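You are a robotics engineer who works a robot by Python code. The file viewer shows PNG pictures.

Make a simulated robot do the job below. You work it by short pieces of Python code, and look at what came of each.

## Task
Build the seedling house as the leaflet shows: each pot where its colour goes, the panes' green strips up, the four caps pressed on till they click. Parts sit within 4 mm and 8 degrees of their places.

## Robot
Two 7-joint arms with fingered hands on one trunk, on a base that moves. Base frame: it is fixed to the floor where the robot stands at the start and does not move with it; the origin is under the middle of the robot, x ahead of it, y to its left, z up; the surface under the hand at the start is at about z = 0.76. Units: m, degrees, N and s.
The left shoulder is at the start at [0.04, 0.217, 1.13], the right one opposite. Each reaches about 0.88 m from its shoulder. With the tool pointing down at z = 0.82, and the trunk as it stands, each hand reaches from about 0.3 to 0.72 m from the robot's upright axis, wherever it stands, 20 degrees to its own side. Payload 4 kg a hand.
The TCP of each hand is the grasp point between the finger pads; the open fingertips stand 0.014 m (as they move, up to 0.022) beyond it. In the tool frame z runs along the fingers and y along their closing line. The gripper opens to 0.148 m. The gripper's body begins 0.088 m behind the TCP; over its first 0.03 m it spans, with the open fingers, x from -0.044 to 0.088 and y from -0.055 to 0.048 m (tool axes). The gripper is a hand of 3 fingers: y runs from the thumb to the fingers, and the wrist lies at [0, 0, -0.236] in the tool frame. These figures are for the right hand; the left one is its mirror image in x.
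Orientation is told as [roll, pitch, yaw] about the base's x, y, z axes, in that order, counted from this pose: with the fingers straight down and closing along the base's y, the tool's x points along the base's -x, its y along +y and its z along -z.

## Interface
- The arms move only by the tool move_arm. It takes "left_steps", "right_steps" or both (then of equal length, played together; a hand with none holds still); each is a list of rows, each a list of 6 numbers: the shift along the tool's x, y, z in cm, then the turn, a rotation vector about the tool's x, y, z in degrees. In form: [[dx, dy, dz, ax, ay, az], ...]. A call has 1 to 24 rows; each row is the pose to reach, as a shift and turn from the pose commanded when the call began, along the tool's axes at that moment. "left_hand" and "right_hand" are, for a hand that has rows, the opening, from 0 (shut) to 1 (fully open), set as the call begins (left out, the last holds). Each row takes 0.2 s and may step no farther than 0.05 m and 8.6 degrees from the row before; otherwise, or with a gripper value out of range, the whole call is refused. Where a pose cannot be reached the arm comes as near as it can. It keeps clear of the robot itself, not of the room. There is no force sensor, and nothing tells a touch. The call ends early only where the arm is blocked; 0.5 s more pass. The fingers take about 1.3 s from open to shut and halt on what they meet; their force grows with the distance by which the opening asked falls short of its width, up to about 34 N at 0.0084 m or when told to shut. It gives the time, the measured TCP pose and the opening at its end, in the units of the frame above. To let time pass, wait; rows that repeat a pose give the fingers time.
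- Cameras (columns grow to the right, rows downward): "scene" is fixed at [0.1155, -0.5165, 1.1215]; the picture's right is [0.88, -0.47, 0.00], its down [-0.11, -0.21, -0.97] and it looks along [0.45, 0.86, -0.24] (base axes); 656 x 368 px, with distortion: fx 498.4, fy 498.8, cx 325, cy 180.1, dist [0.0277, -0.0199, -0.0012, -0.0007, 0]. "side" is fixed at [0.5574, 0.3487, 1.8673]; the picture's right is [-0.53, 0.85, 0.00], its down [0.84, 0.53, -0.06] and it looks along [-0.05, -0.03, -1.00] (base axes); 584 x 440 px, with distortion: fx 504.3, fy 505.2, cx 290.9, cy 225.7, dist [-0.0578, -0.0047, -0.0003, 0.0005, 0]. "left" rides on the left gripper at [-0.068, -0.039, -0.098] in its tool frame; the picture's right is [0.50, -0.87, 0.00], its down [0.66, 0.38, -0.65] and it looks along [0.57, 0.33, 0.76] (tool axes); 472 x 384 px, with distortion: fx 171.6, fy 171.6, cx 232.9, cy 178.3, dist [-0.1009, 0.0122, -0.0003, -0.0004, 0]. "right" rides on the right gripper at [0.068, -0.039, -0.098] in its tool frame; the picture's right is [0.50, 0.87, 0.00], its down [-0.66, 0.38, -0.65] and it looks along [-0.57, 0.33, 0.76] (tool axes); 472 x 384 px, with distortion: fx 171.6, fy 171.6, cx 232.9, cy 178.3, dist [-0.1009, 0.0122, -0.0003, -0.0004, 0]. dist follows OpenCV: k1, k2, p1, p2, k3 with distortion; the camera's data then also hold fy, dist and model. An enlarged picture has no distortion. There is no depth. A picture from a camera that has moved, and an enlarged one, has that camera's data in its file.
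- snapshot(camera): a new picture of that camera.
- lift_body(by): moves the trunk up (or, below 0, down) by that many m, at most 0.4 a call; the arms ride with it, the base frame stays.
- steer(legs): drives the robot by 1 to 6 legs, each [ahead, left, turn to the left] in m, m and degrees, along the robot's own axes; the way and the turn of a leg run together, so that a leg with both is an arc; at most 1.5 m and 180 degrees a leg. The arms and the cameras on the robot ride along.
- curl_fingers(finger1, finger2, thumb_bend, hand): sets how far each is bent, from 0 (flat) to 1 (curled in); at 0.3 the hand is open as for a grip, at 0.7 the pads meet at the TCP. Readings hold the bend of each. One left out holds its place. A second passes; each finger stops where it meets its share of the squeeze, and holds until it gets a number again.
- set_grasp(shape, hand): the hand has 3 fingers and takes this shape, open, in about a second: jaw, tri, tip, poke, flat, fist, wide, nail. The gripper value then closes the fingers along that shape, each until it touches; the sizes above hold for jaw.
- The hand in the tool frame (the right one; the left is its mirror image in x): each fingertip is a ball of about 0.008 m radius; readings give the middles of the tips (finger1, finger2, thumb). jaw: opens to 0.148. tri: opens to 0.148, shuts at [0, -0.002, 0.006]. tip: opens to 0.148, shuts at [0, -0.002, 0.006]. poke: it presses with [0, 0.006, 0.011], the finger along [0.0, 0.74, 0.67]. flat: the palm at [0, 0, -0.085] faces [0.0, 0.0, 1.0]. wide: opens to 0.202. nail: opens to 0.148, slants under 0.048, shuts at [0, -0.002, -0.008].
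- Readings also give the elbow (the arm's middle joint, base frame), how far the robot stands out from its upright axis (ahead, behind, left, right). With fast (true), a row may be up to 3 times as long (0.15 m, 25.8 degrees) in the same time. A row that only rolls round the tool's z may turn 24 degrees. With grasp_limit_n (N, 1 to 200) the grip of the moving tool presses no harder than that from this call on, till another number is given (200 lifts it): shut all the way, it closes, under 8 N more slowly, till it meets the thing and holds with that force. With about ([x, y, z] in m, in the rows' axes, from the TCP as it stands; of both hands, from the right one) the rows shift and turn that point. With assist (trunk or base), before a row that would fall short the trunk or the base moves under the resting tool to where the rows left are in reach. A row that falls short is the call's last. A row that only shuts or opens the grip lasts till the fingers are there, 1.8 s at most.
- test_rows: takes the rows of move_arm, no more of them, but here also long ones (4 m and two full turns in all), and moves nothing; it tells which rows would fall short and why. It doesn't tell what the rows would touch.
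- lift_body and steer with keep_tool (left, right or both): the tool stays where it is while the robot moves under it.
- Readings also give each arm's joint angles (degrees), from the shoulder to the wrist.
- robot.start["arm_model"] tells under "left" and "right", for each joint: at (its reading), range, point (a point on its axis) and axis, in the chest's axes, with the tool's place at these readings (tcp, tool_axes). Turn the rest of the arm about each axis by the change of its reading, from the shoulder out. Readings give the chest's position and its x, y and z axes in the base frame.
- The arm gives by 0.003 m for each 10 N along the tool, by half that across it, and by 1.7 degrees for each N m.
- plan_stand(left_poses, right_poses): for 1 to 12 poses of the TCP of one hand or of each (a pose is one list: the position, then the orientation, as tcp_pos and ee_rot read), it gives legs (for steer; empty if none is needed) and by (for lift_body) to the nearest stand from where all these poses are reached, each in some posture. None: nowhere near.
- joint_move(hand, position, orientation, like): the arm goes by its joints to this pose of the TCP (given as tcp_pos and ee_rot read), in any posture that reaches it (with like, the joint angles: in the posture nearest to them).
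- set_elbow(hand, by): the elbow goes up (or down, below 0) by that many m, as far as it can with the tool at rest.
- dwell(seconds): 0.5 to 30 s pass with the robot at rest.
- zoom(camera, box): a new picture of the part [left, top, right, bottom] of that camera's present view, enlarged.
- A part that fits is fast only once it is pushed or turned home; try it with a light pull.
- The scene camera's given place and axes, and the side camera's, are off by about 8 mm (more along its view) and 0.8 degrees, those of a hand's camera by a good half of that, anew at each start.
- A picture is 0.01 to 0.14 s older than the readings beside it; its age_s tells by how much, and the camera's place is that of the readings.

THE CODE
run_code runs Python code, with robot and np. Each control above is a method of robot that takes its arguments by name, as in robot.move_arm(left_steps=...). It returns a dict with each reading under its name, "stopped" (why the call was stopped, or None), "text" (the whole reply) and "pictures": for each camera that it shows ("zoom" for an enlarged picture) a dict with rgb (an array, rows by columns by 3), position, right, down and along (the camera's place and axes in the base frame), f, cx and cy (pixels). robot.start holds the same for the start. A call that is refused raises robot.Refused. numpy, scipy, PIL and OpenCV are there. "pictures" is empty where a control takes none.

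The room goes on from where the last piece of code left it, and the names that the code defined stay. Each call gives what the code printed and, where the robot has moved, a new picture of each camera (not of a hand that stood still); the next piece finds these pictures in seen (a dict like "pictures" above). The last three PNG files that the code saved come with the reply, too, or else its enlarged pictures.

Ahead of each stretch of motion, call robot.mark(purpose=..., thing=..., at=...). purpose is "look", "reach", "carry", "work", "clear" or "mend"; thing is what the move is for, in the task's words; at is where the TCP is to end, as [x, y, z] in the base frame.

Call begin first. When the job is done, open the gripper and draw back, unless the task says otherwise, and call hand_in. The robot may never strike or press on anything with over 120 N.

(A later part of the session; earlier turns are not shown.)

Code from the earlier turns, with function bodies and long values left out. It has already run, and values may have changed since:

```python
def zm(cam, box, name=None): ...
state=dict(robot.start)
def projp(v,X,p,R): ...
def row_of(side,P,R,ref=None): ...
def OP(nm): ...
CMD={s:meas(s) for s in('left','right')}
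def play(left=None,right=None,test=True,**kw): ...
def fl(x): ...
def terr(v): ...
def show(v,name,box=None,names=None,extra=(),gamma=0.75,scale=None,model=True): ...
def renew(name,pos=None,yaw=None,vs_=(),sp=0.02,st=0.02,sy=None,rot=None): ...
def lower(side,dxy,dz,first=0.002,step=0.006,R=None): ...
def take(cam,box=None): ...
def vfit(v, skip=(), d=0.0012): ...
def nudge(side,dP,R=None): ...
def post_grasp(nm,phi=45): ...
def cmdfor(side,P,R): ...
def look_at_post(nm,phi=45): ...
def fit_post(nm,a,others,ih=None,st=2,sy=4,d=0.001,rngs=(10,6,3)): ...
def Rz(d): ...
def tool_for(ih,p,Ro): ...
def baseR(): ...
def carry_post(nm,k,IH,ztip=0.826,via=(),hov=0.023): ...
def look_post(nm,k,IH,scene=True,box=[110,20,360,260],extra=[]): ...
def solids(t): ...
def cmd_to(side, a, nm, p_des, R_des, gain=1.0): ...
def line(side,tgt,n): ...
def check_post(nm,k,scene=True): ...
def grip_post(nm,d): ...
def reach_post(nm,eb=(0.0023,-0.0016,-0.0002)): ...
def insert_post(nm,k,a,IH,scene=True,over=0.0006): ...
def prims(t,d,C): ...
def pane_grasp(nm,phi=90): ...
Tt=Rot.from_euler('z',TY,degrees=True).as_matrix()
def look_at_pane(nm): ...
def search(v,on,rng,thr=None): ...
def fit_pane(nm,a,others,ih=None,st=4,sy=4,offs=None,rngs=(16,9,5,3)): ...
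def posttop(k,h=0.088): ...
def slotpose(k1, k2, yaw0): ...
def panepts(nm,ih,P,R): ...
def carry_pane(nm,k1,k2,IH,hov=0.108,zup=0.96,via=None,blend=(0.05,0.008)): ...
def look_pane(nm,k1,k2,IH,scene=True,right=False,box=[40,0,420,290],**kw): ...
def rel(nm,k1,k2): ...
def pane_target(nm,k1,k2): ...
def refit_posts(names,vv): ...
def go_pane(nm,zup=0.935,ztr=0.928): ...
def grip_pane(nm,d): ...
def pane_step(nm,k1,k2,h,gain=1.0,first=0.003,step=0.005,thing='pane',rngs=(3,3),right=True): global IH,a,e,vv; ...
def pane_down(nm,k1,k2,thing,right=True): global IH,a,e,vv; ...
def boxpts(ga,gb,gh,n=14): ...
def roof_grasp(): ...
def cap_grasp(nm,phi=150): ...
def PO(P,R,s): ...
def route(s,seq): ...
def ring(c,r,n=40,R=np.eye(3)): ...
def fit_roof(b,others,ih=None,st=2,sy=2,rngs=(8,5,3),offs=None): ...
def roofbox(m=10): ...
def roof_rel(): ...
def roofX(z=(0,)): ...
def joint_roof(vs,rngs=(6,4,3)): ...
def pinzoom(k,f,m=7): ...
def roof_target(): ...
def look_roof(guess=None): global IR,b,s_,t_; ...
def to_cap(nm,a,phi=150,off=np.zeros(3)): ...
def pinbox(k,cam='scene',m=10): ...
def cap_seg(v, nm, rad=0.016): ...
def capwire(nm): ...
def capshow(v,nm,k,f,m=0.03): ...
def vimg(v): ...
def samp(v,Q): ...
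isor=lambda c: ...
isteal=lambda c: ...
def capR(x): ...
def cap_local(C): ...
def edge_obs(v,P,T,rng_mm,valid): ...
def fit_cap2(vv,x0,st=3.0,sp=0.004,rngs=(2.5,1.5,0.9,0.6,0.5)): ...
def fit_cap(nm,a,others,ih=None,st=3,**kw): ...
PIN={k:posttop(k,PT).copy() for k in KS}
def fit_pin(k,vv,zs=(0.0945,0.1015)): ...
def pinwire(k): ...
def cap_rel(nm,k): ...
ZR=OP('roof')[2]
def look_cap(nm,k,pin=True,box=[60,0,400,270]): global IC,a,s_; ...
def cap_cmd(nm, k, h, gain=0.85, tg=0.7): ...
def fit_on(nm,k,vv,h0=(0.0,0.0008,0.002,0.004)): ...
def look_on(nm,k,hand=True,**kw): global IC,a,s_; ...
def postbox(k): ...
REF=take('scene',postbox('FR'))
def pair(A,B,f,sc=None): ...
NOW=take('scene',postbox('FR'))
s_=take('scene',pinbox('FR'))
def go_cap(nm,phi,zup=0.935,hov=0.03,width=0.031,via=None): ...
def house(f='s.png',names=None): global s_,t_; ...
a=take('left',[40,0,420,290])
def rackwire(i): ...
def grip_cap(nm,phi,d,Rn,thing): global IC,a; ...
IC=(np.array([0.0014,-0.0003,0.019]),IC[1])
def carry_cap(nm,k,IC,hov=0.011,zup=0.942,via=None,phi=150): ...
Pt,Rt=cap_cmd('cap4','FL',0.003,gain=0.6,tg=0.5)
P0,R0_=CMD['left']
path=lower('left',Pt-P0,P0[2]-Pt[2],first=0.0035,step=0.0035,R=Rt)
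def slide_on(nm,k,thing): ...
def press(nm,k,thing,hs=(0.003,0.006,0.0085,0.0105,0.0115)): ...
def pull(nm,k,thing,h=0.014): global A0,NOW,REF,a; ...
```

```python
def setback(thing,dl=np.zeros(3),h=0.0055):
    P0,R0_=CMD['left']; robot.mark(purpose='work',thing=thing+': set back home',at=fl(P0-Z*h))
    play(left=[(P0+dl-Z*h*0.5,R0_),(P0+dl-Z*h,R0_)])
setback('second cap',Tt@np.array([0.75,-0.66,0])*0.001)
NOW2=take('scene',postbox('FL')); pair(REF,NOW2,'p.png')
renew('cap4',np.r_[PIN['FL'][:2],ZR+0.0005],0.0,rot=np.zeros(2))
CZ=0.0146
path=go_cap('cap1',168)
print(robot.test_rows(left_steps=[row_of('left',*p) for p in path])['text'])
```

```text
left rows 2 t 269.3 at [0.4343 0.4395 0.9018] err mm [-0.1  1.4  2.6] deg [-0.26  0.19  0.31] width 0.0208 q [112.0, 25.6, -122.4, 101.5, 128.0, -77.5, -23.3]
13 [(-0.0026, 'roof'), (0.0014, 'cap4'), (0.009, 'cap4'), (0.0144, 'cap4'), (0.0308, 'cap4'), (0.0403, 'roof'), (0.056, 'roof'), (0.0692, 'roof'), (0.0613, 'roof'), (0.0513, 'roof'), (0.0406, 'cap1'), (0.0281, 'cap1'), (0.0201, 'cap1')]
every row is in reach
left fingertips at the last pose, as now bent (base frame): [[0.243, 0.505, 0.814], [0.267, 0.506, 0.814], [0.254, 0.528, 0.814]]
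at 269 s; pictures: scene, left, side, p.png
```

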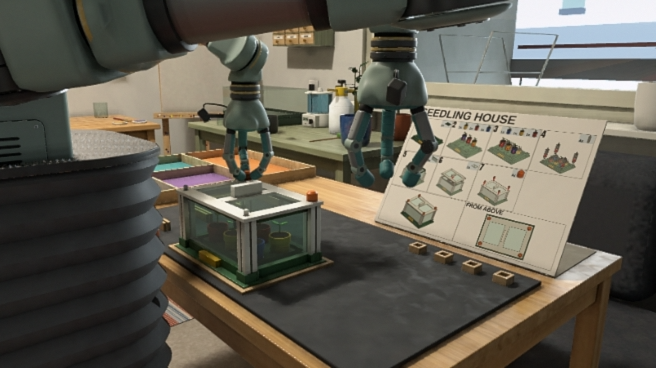

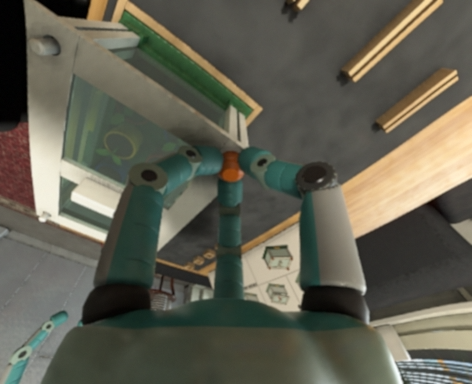

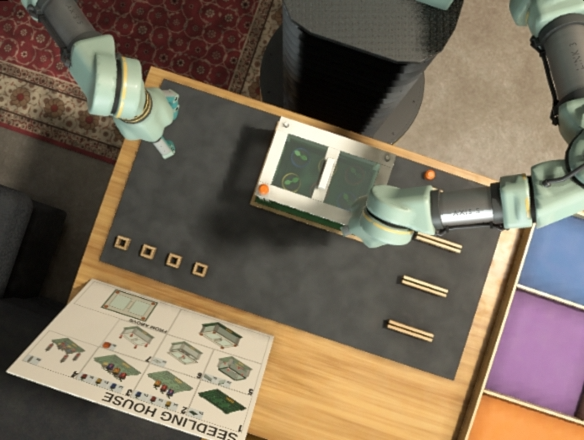

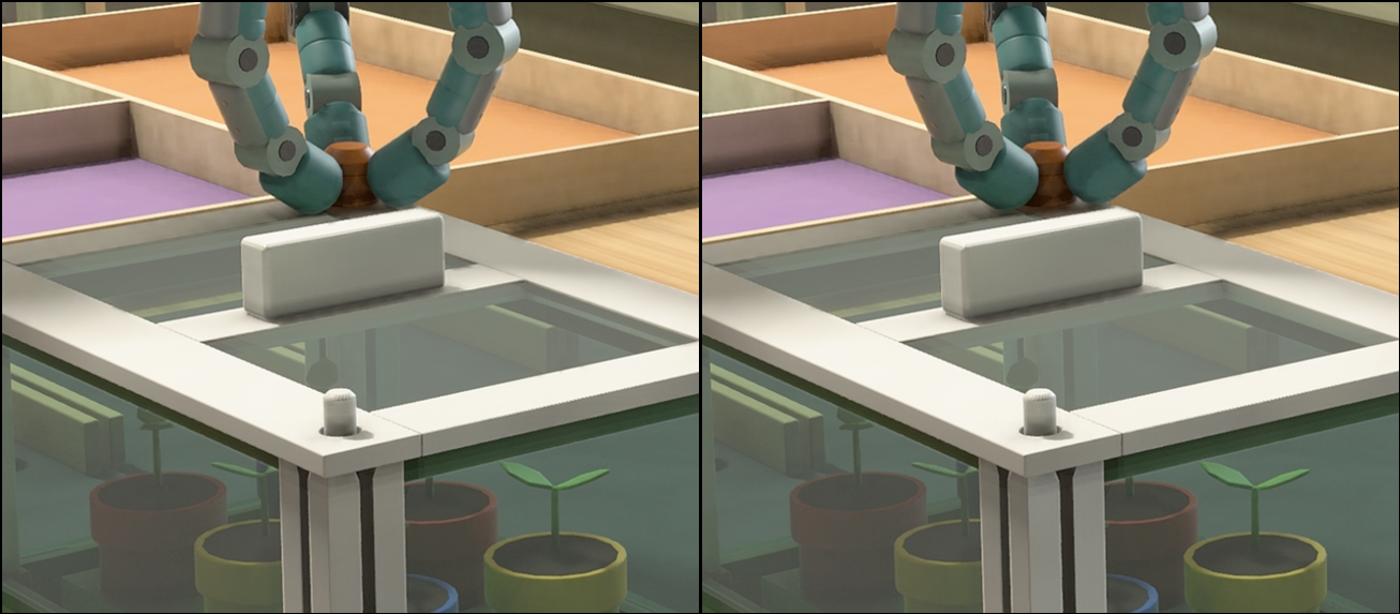

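```python
CZ=0.0143
robot.mark(purpose='reach',thing='third cap',at=fl(path[-1][0]))
play(left=path,left_hand=0.21)
house()
a=take('left',[40,0,420,290]); vfit(a); terr(a); d,Rn=to_cap('cap1',a,168)
show(a,'a.png',None,['cap1','cap2','base','roof','post3'],extra=[(projp(a,rackwire(i),*vpose(a)),(0,255,0)) for i in(0,1)])
```

```text
left rows 13 t 273.4 at [0.2537 0.5126 0.8171] err mm [-0.7  0.3  0.4] deg [-0.24  0.4   0.07] width 0.0313 q [102.2, 52.6, -125.0, 136.5, 99.2, -80.8, 5.4]
roof fit ['184/210', '184/210', '184/210', '184/210', '184/210', '184/210', '184/210']
roof   [0.393  0.3225 0.885 ] uv [0.4582 0.2204] tilt [ 0.06 -0.03] yaw 13.65 ('sd', array([0.06, 0.07, 0.05]))
view fit ['251/365', '250/365', '249/365', '224/361', '122/377'] sd [0.1  0.15 0.19]
tool - cmd: mm [-1.47 -0.38  0.04] deg [-0.25  0.28  0.06]
to grasp [  1.1475   0.6275 -29.6386] [ 0.0311 -0.1026  0.0227] fit (np.float64(32.2733698358098), 61)
at 273 s; pictures: scene, left, side, s.png, a.png
```

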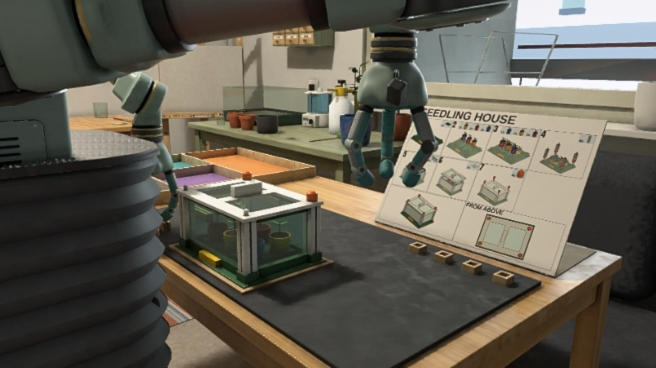

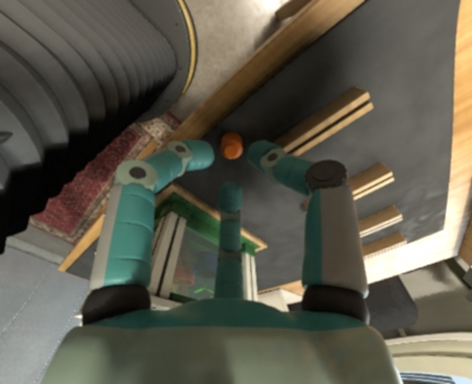

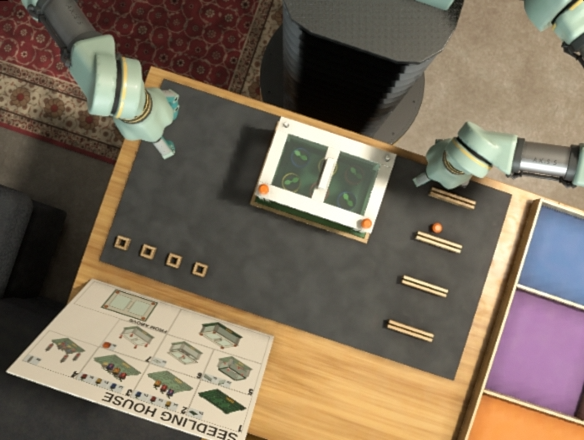

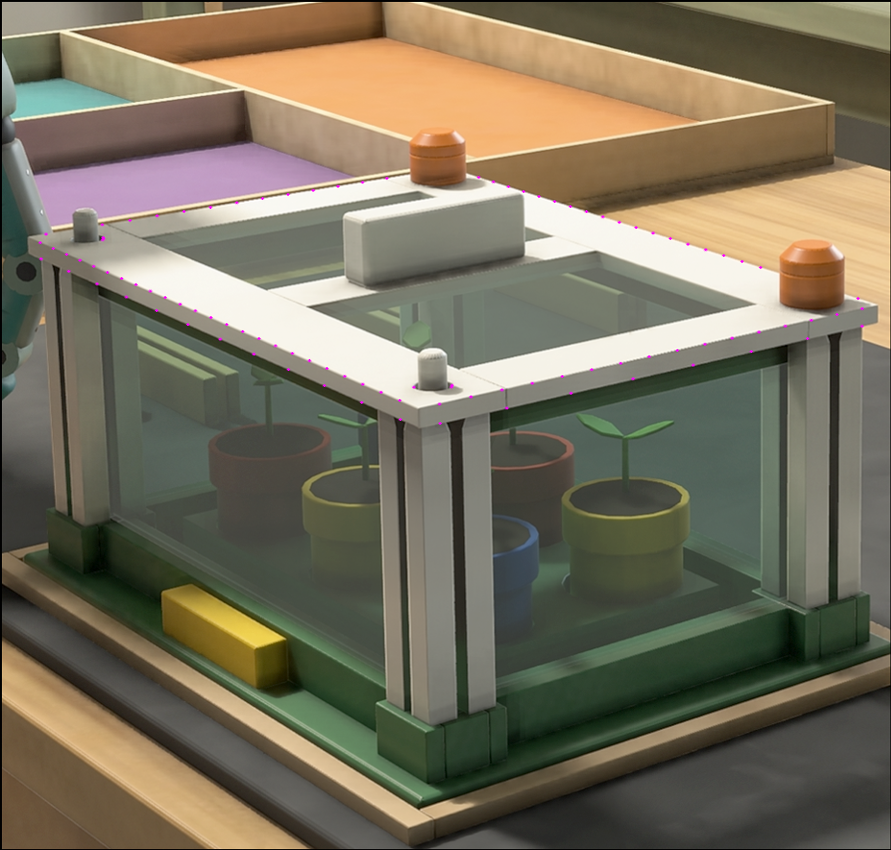

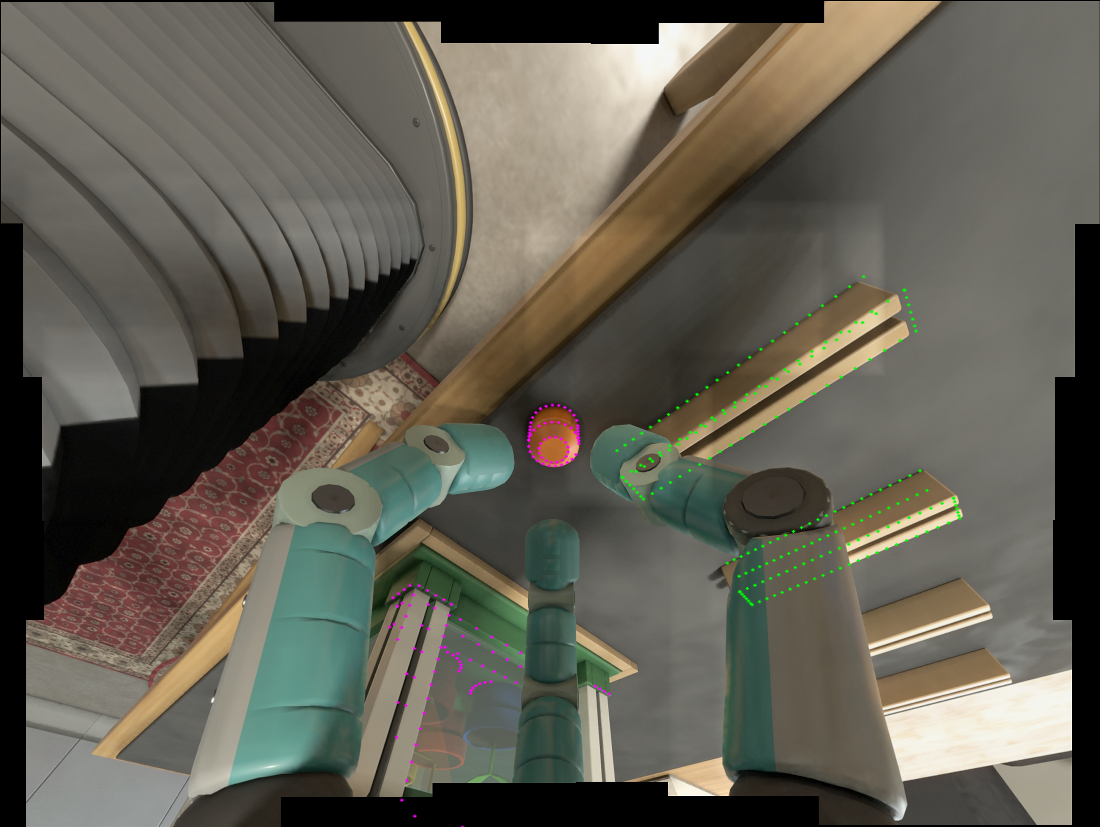

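```python
grip_cap('cap1',168,d,Rn,'third cap')
IC=(np.array([0.0009,-0.0005,0.0178]),IC[1])
path,tg=carry_cap('cap1','NL',IC,phi=160)
print([(Tt.T@p[0]).round(3).tolist() for p in path]); print(robot.test_rows(left_steps=[row_of('left',*p) for p in path])['text'])
```

```text
left rows 6 t 275.1 at [0.2563 0.5135 0.7863] err mm [ 1.1  0.5 -0.4] deg [-0.16  0.49  0.08] width 0.0313 q [96.9, 51.8, -125.2, 134.0, 93.8, -78.9, 5.1]
view fit ['118/252', '114/253', '112/253', '60/251', '53/244'] sd [0.11 0.12 0.21]
tool - cmd: mm [ 0.27 -0.4   0.22] deg [-0.17  0.36  0.15]
to grasp [-1.4567  0.5558  0.2169] [-0.067  -0.1077 -0.082 ] fit (np.float64(33.41541350512019), 47)
left rows 3 t 276.8 at [0.2551 0.5137 0.7881] err mm [0.8 0.6 1.2] deg [-0.27  0.5   0.1 ] width 0.0185 q [96.9, 51.9, -125.2, 134.2, 93.6, -79.0, 5.3]
[[-0.0121, 0.0079, 0.0051], [0.0134, 0.0078, 0.005], [-0.0007, -0.0149, 0.0054]]
view fit ['105/227', '102/224', '96/227', '79/227', '57/228'] sd [0.17 0.16 0.14]
tool - cmd: mm [-0.14 -0.6   0.16] deg [-0.18  0.4   0.15]
in hand (from the mat) [-0.152  -0.2576 19.6395]
rows 13 (0.0183, 'rack1') cap [0.0185, 0.0195, 0.0347, 0.0688, 0.0871, 0.0704, 0.049, 0.036, 0.0302, 0.0292, 0.0228, 0.0167, 0.0124]
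[[0.368, 0.438, 0.796], [0.368, 0.438, 0.81], [0.368, 0.438, 0.833], [0.368, 0.438, 0.87], [0.369, 0.436, 0.911], [0.373, 0.41, 0.939], [0.379, 0.379, 0.942], [0.383, 0.357, 0.942], [0.386, 0.34, 0.942], [0.388, 0.329, 0.941], [0.389, 0.324, 0.934], [0.389, 0.324, 0.928], [0.389, 0.324, 0.923]]
every row is in reach
left fingertips at the last pose, as now bent (base frame): [[0.289, 0.401, 0.92], [0.314, 0.398, 0.92], [0.304, 0.423, 0.92]]
at 277 s; pictures: scene, left, side, a.png
```

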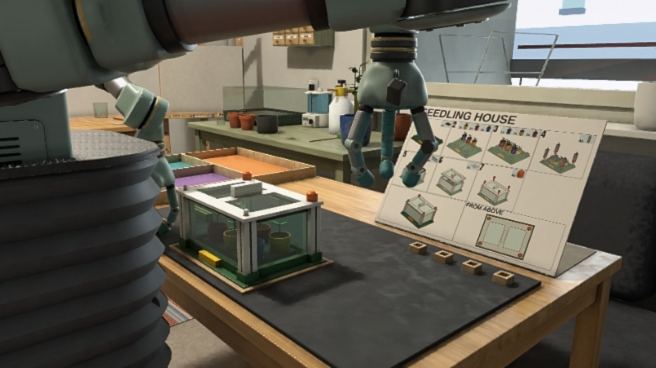

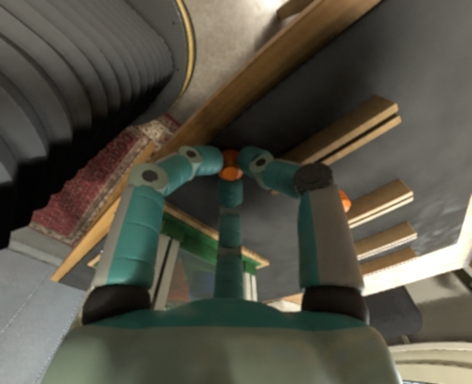

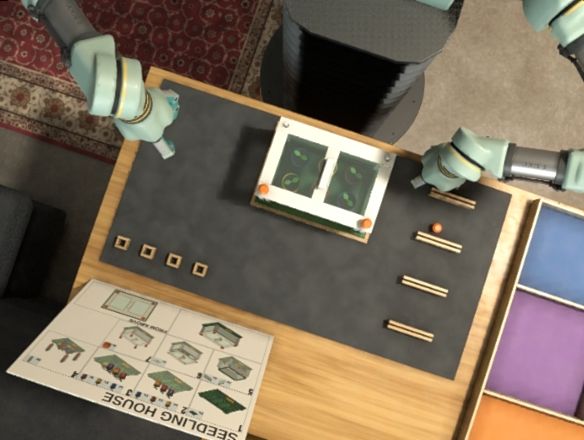

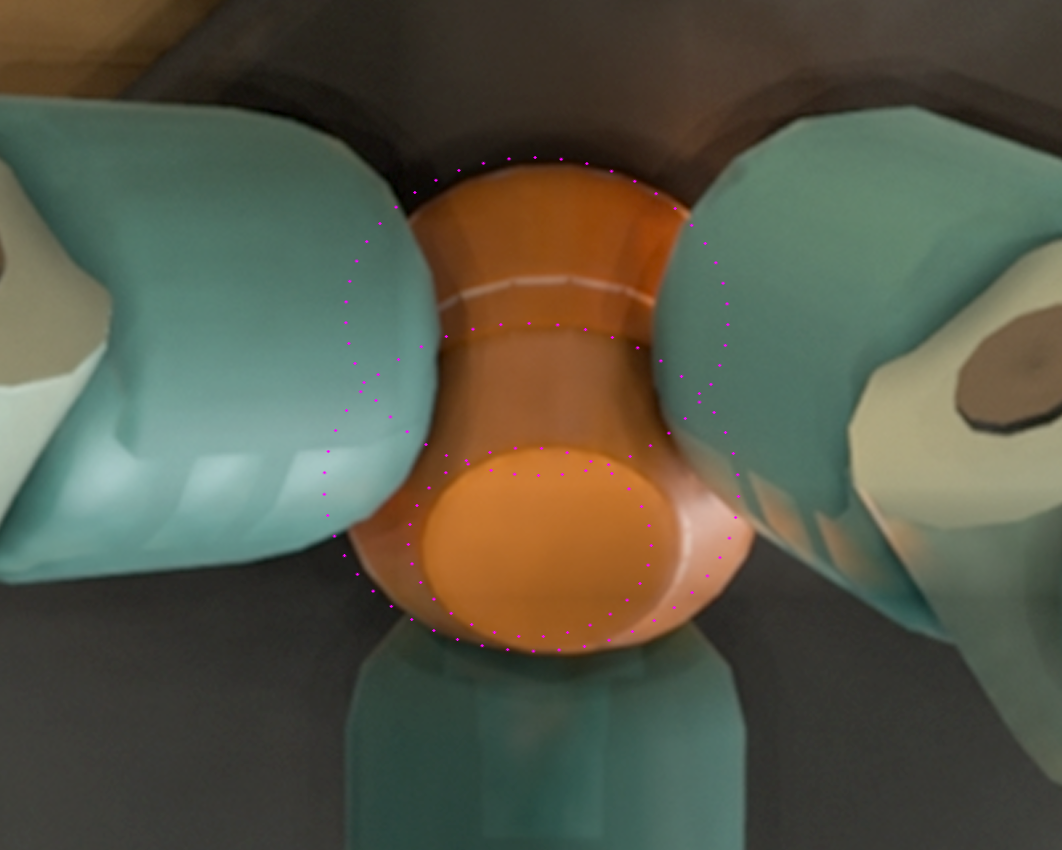

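```python
robot.mark(purpose='carry',thing='third cap',at=fl(tg-Z*0.021))
play(left=path); print(state['left_fingertips']); look_cap('cap1','NL')
```

```text
left rows 13 t 279.8 at [0.3015 0.408  0.9255] err mm [0.1 1.  2.1] deg [-0.1  -0.02  0.32] width 0.0183 q [115.5, 32.1, -115.5, 131.9, 122.1, -81.2, 6.6]
[[-0.0132, 0.006, 0.0062], [0.0133, 0.0075, 0.0044], [-0.0007, -0.0149, 0.0054]]
view fit ['185/257', '184/257', '183/257', '176/258', '163/254'] sd [0.13 0.14 0.08]
tool - cmd: mm [-0.1   0.22  1.98] deg [-0.13 -0.01  0.35]
cap1 fit ['109', '109', '103', '73', '73'] [78, 75] uvz [0.3906 0.3247 0.9062] in hand: grip point [ 1.2278 -1.0278  4.8696] axis [-0.77 -0.91]
pin NL moved [-0.1879 -0.1613] [23, 23] vs socket [ 0.4353 -0.1074]
  cap - pin (u,v) mm [ 1.17 -0.07] bottom above pin top 10.9, above roof 21.1 tilt [-0.6  1.1]
at 280 s; pictures: scene, left, side, s.png, a.png
```

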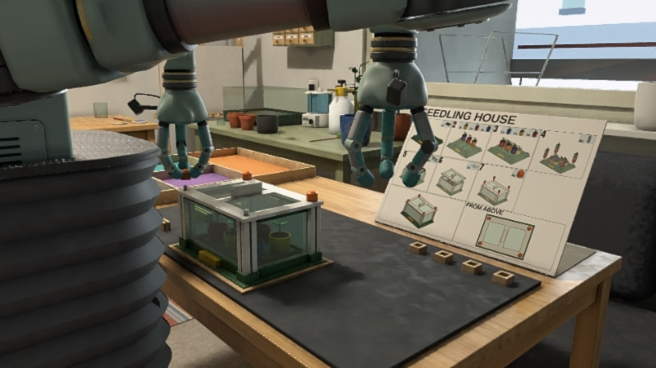

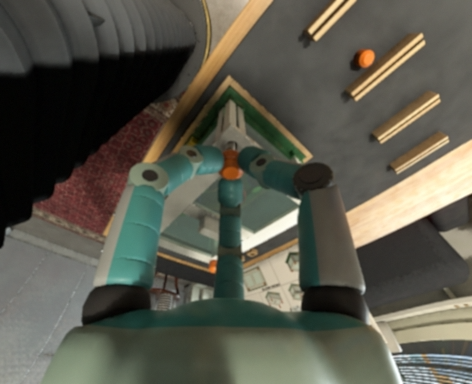

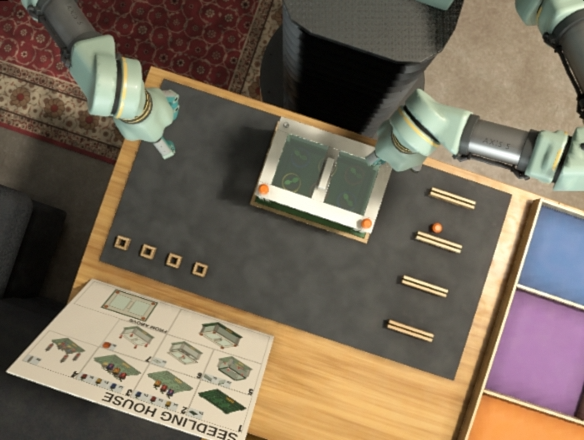

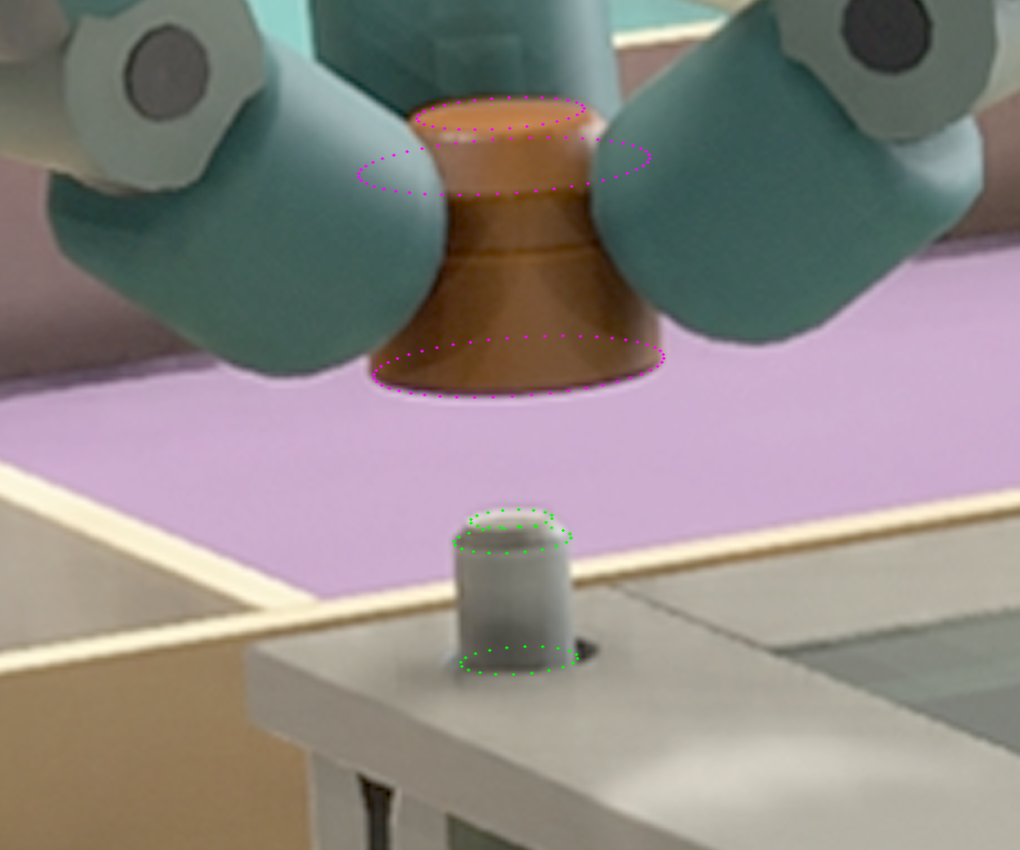

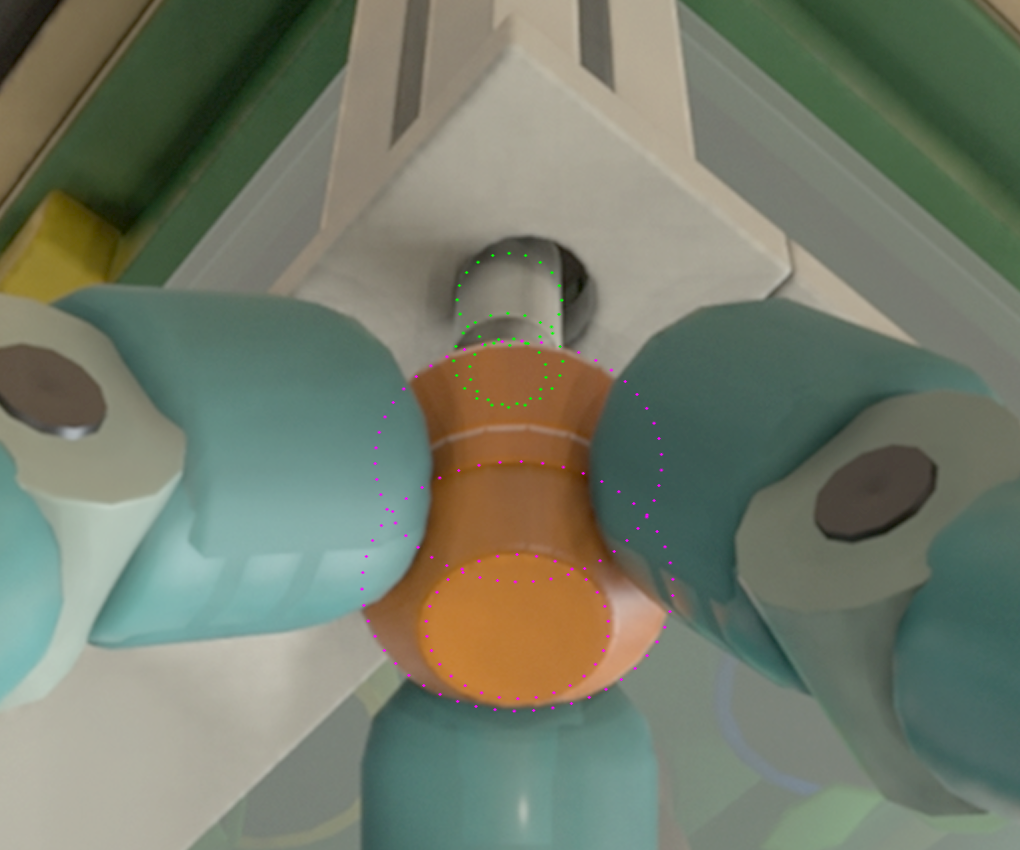

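```python
Pt,Rt=cap_cmd('cap1','NL',0.003,gain=0.8,tg=0.5); P0,R0_=CMD['left']; print(Tt.T@(Pt-P0)*1000)
path=lower('left',Pt-P0,P0[2]-Pt[2],first=0.003,step=0.003,R=Rt)
play(left=path); look_cap('cap1','NL',pin=False)
```

```text
[-0.8328 -0.1196 -7.9109]
left rows 3 t 280.7 at [0.3017 0.4066 0.9169] err mm [ 1.1 -0.   1.5] deg [-0.46  0.1  -0.19] width 0.0183 q [114.3, 31.8, -115.9, 131.8, 121.1, -81.1, 6.5]
view fit ['174/242', '173/243', '173/242', '172/241', '172/242'] sd [0.13 0.14 0.09]
tool - cmd: mm [-0.17  0.26  1.86] deg [-0.4   0.04 -0.13]
cap1 fit ['106', '106', '106', '105', '104'] [70, 75] uvz [0.3896 0.3248 0.8983] in hand: grip point [ 1.1602 -1.1432  4.6944] axis [-0.89 -0.87]
  cap - pin (u,v) mm [0.15 0.07] bottom above pin top 3.1, above roof 13.3 tilt [-0.3  0.8]
at 281 s; pictures: scene, left, side, s.png, a.png
```

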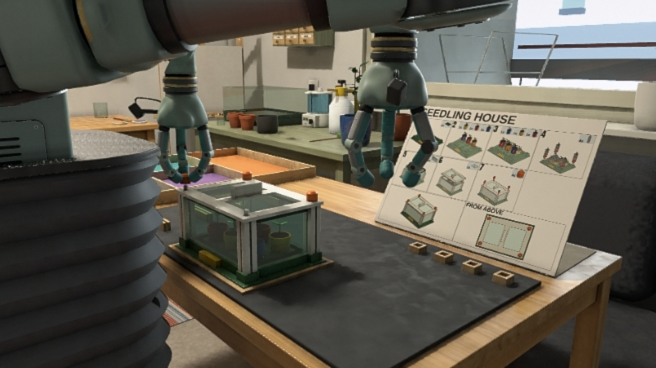

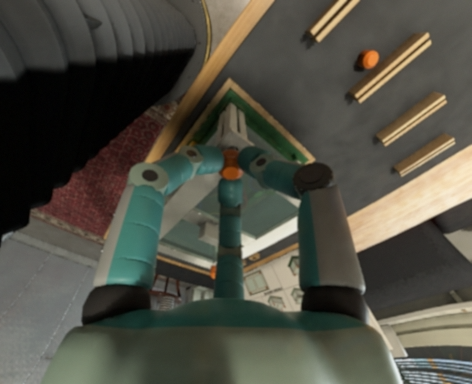

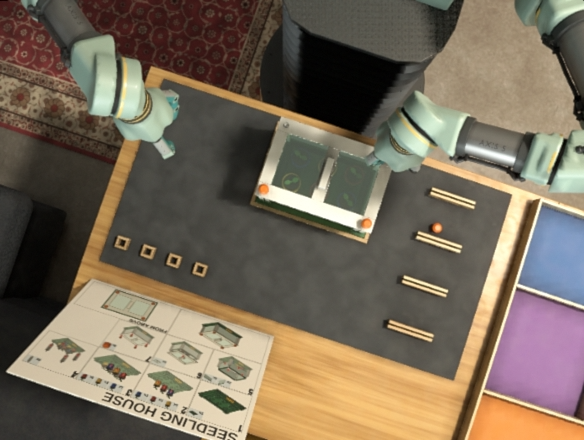

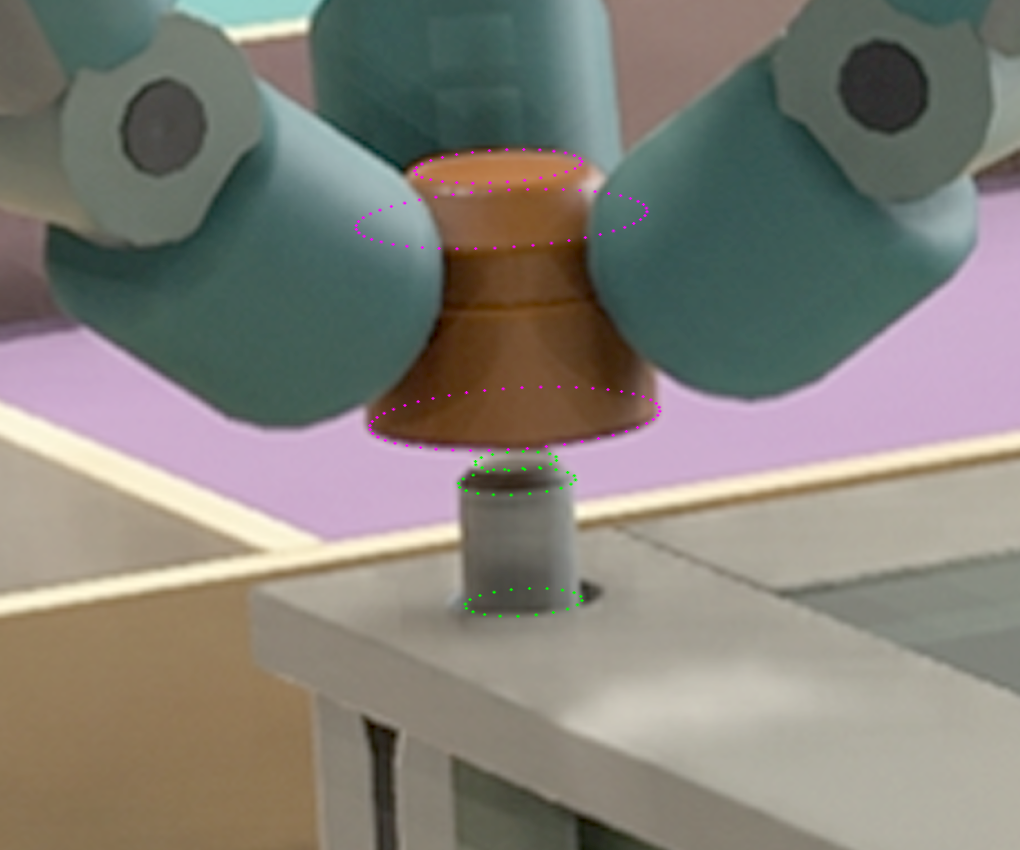

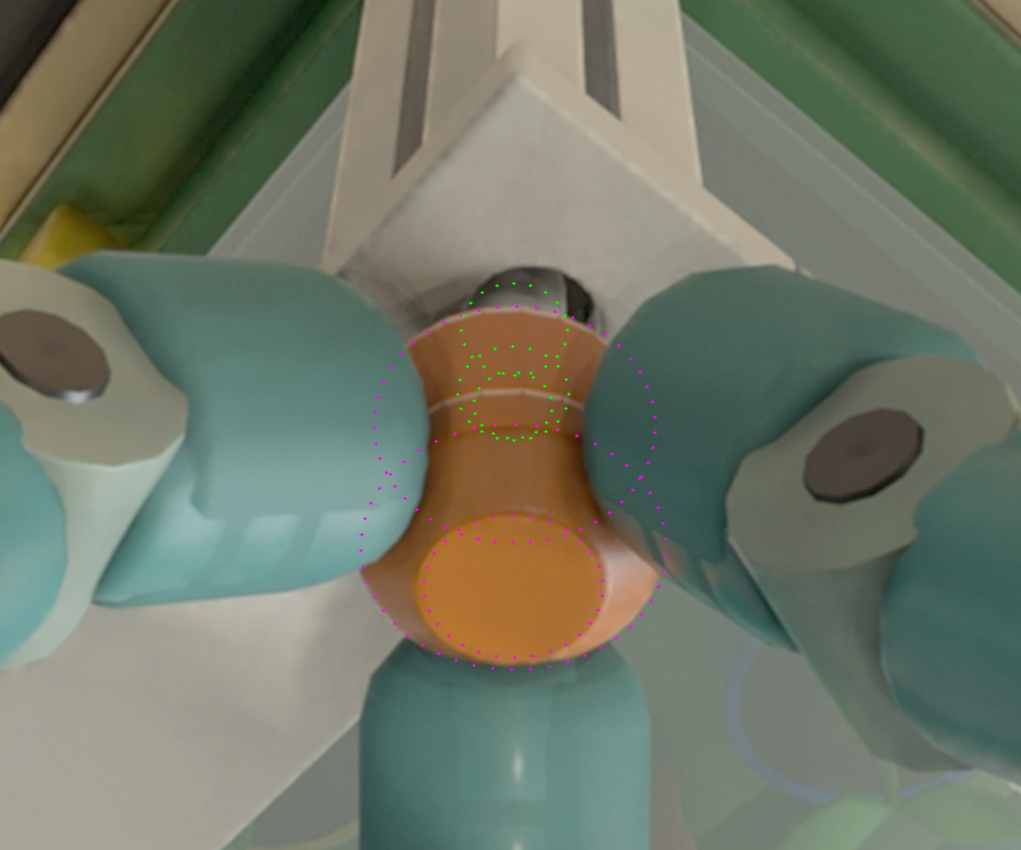

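```python
slide_on('cap1','NL','third cap'); capshow(s_,'cap1','NL','s0.png'); press('cap1','NL','third cap')
```

```text
left rows 5 t 282.0 at [0.3006 0.4071 0.9053] err mm [0.2 0.5 2.7] deg [-0.45  0.   -0.21] width 0.0183 q [112.6, 31.6, -116.4, 131.9, 118.6, -80.6, 7.3]
view fit ['153/203', '153/205', '153/203', '152/203', '152/204'] sd [0.13 0.17 0.1 ]
tool - cmd: mm [-0.08  0.36  2.68] deg [-0.42 -0.02 -0.1 ]
cap1 fit ['110 (1.4)', '110 (1.4)', '110 (1.4)', '82 (3.3)'] [63, 73]
  cap - pin (u,v) mm [0.25 0.23] bottom above pin top -8.9, above roof 1.4 tilt [-0.3  0.4]
  in hand: bottom [ 1.4104 -1.09   18.9581]
left rows 5 t 283.6 at [0.302  0.4059 0.9015] err mm [ 1.5 -0.6 10.4] deg [-0.2  -0.13 -0.19] width 0.0199 q [112.0, 31.3, -116.7, 131.5, 117.9, -80.6, 7.5]
[[-0.0114, 0.007, 0.0041], [0.0126, 0.0077, 0.0039], [-0.0007, -0.0149, 0.0054]]
view fit ['154/211', '152/209', '150/209', '121/210', '121/212'] sd [0.12 0.17 0.1 ]
tool - cmd: mm [ 0.08 -0.16 10.39] deg [-0.12 -0.17 -0.13]
cap1 fit ['98 (0.5)', '98 (0.5)'] [67, 68]
  cap - pin (u,v) mm [-0.01  0.24] bottom above pin top -9.7, above roof 0.5 tilt [ 0.  -1.3]
  in hand: bottom [ 0.8939 -1.4393 16.0414]
at 284 s; pictures: scene, left, side, s0.png, s.png, a.png
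```

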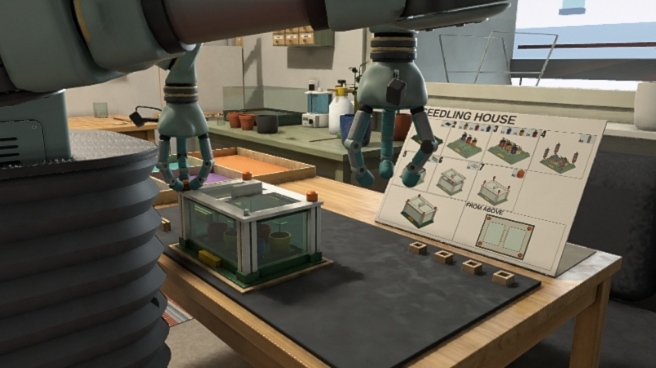

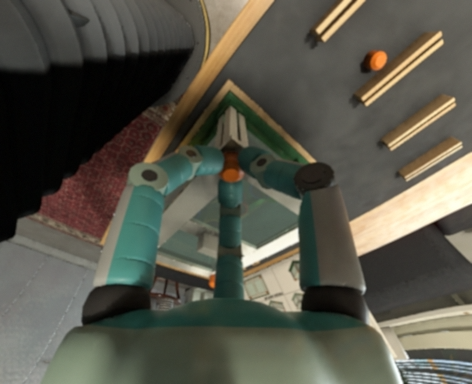

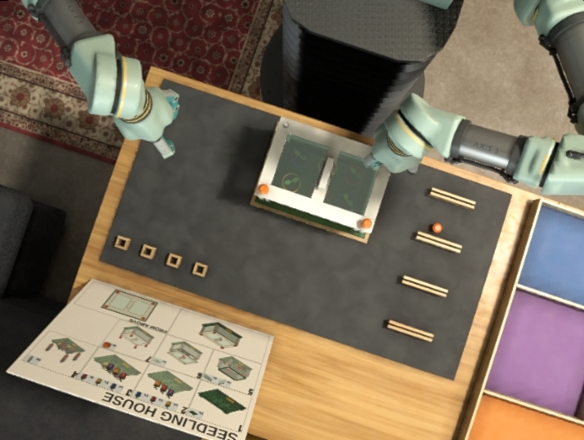

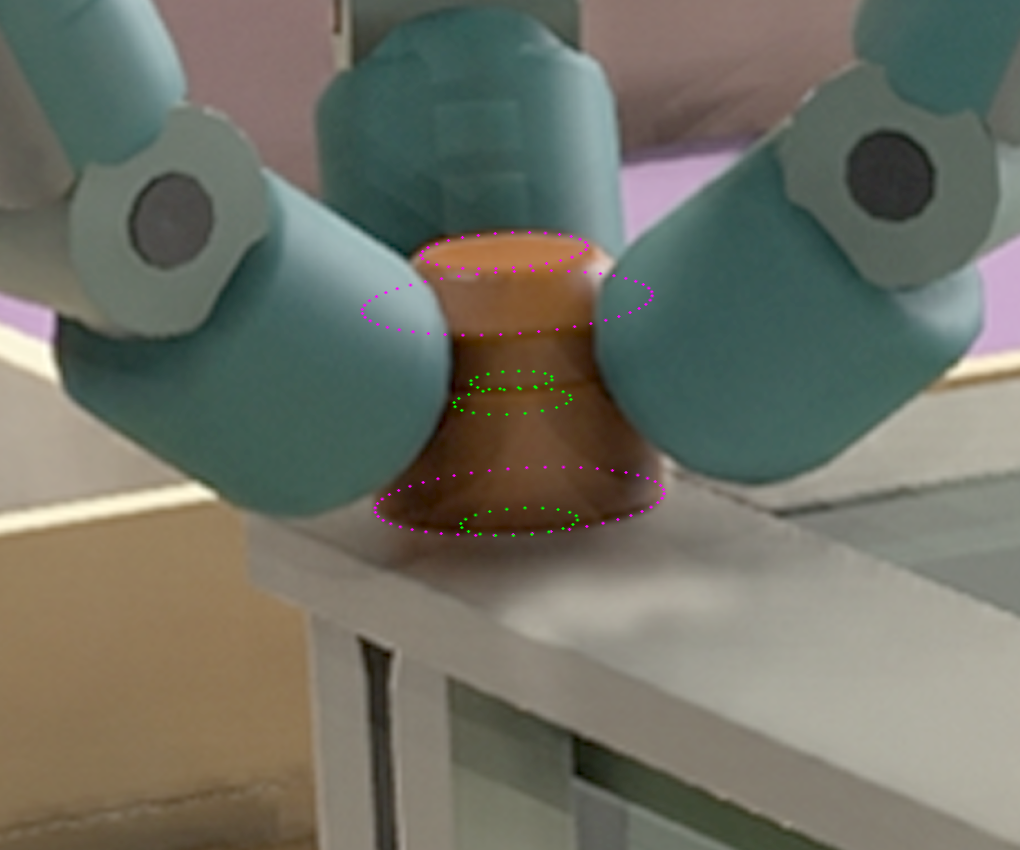

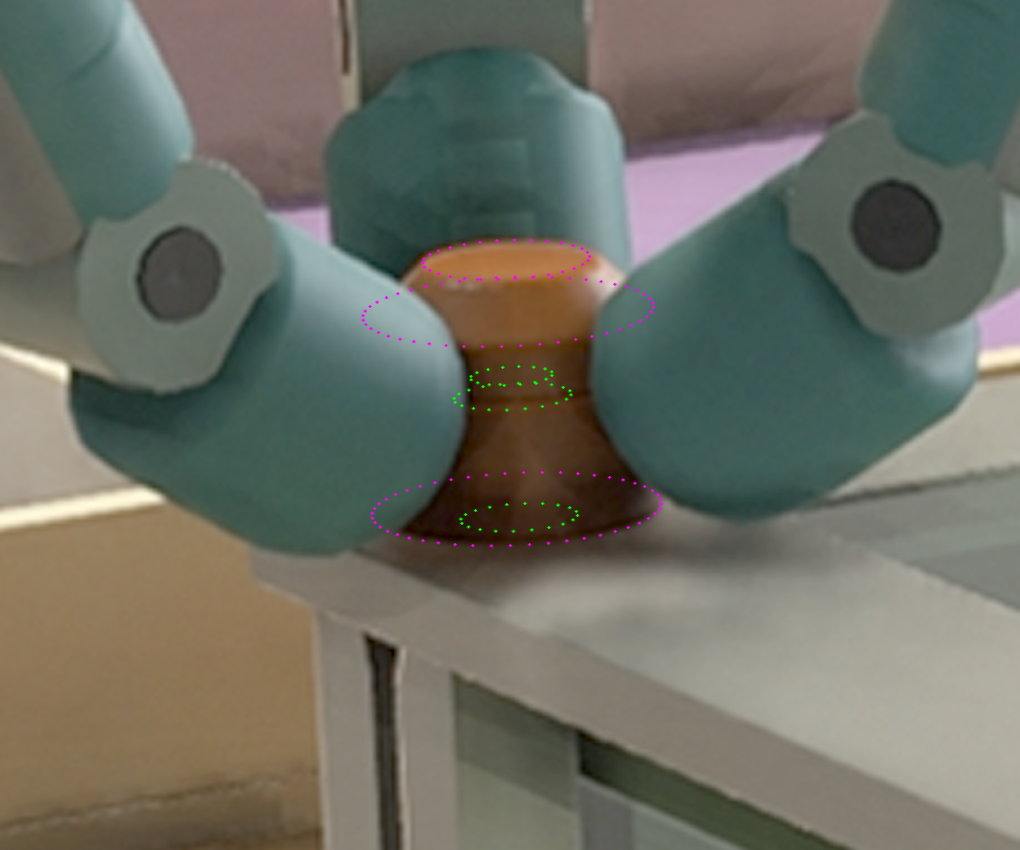

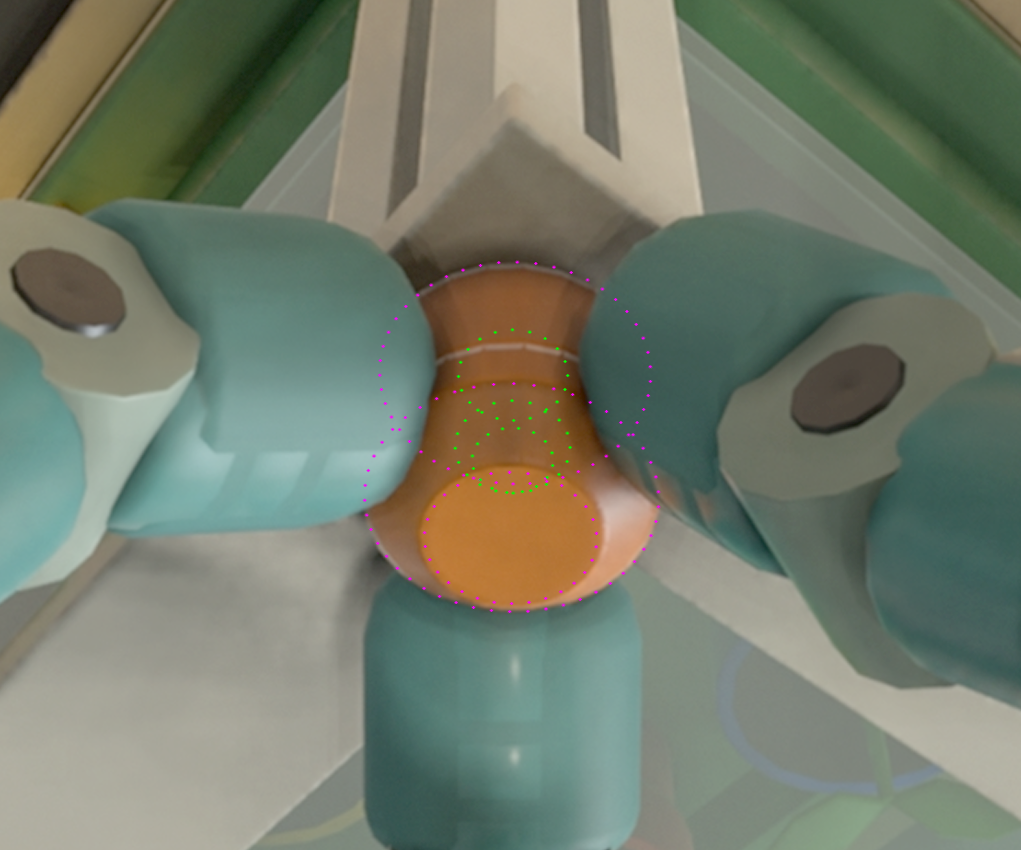

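```python
pull('cap1','NL','third cap',h=0.0135)
```

```text
left rows 5 t 285.0 at [0.3007 0.4073 0.9058] err mm [0.3 0.7 1.2] deg [-0.19  0.28 -0.19] width 0.0196 q [112.8, 31.3, -116.6, 131.8, 119.0, -80.6, 7.4]
[[-0.0114, 0.007, 0.0041], [0.0126, 0.0077, 0.0039], [-0.0007, -0.0149, 0.0054]]
at 285 s; pictures: scene, left, side, s.png, p.png, z1.png
```

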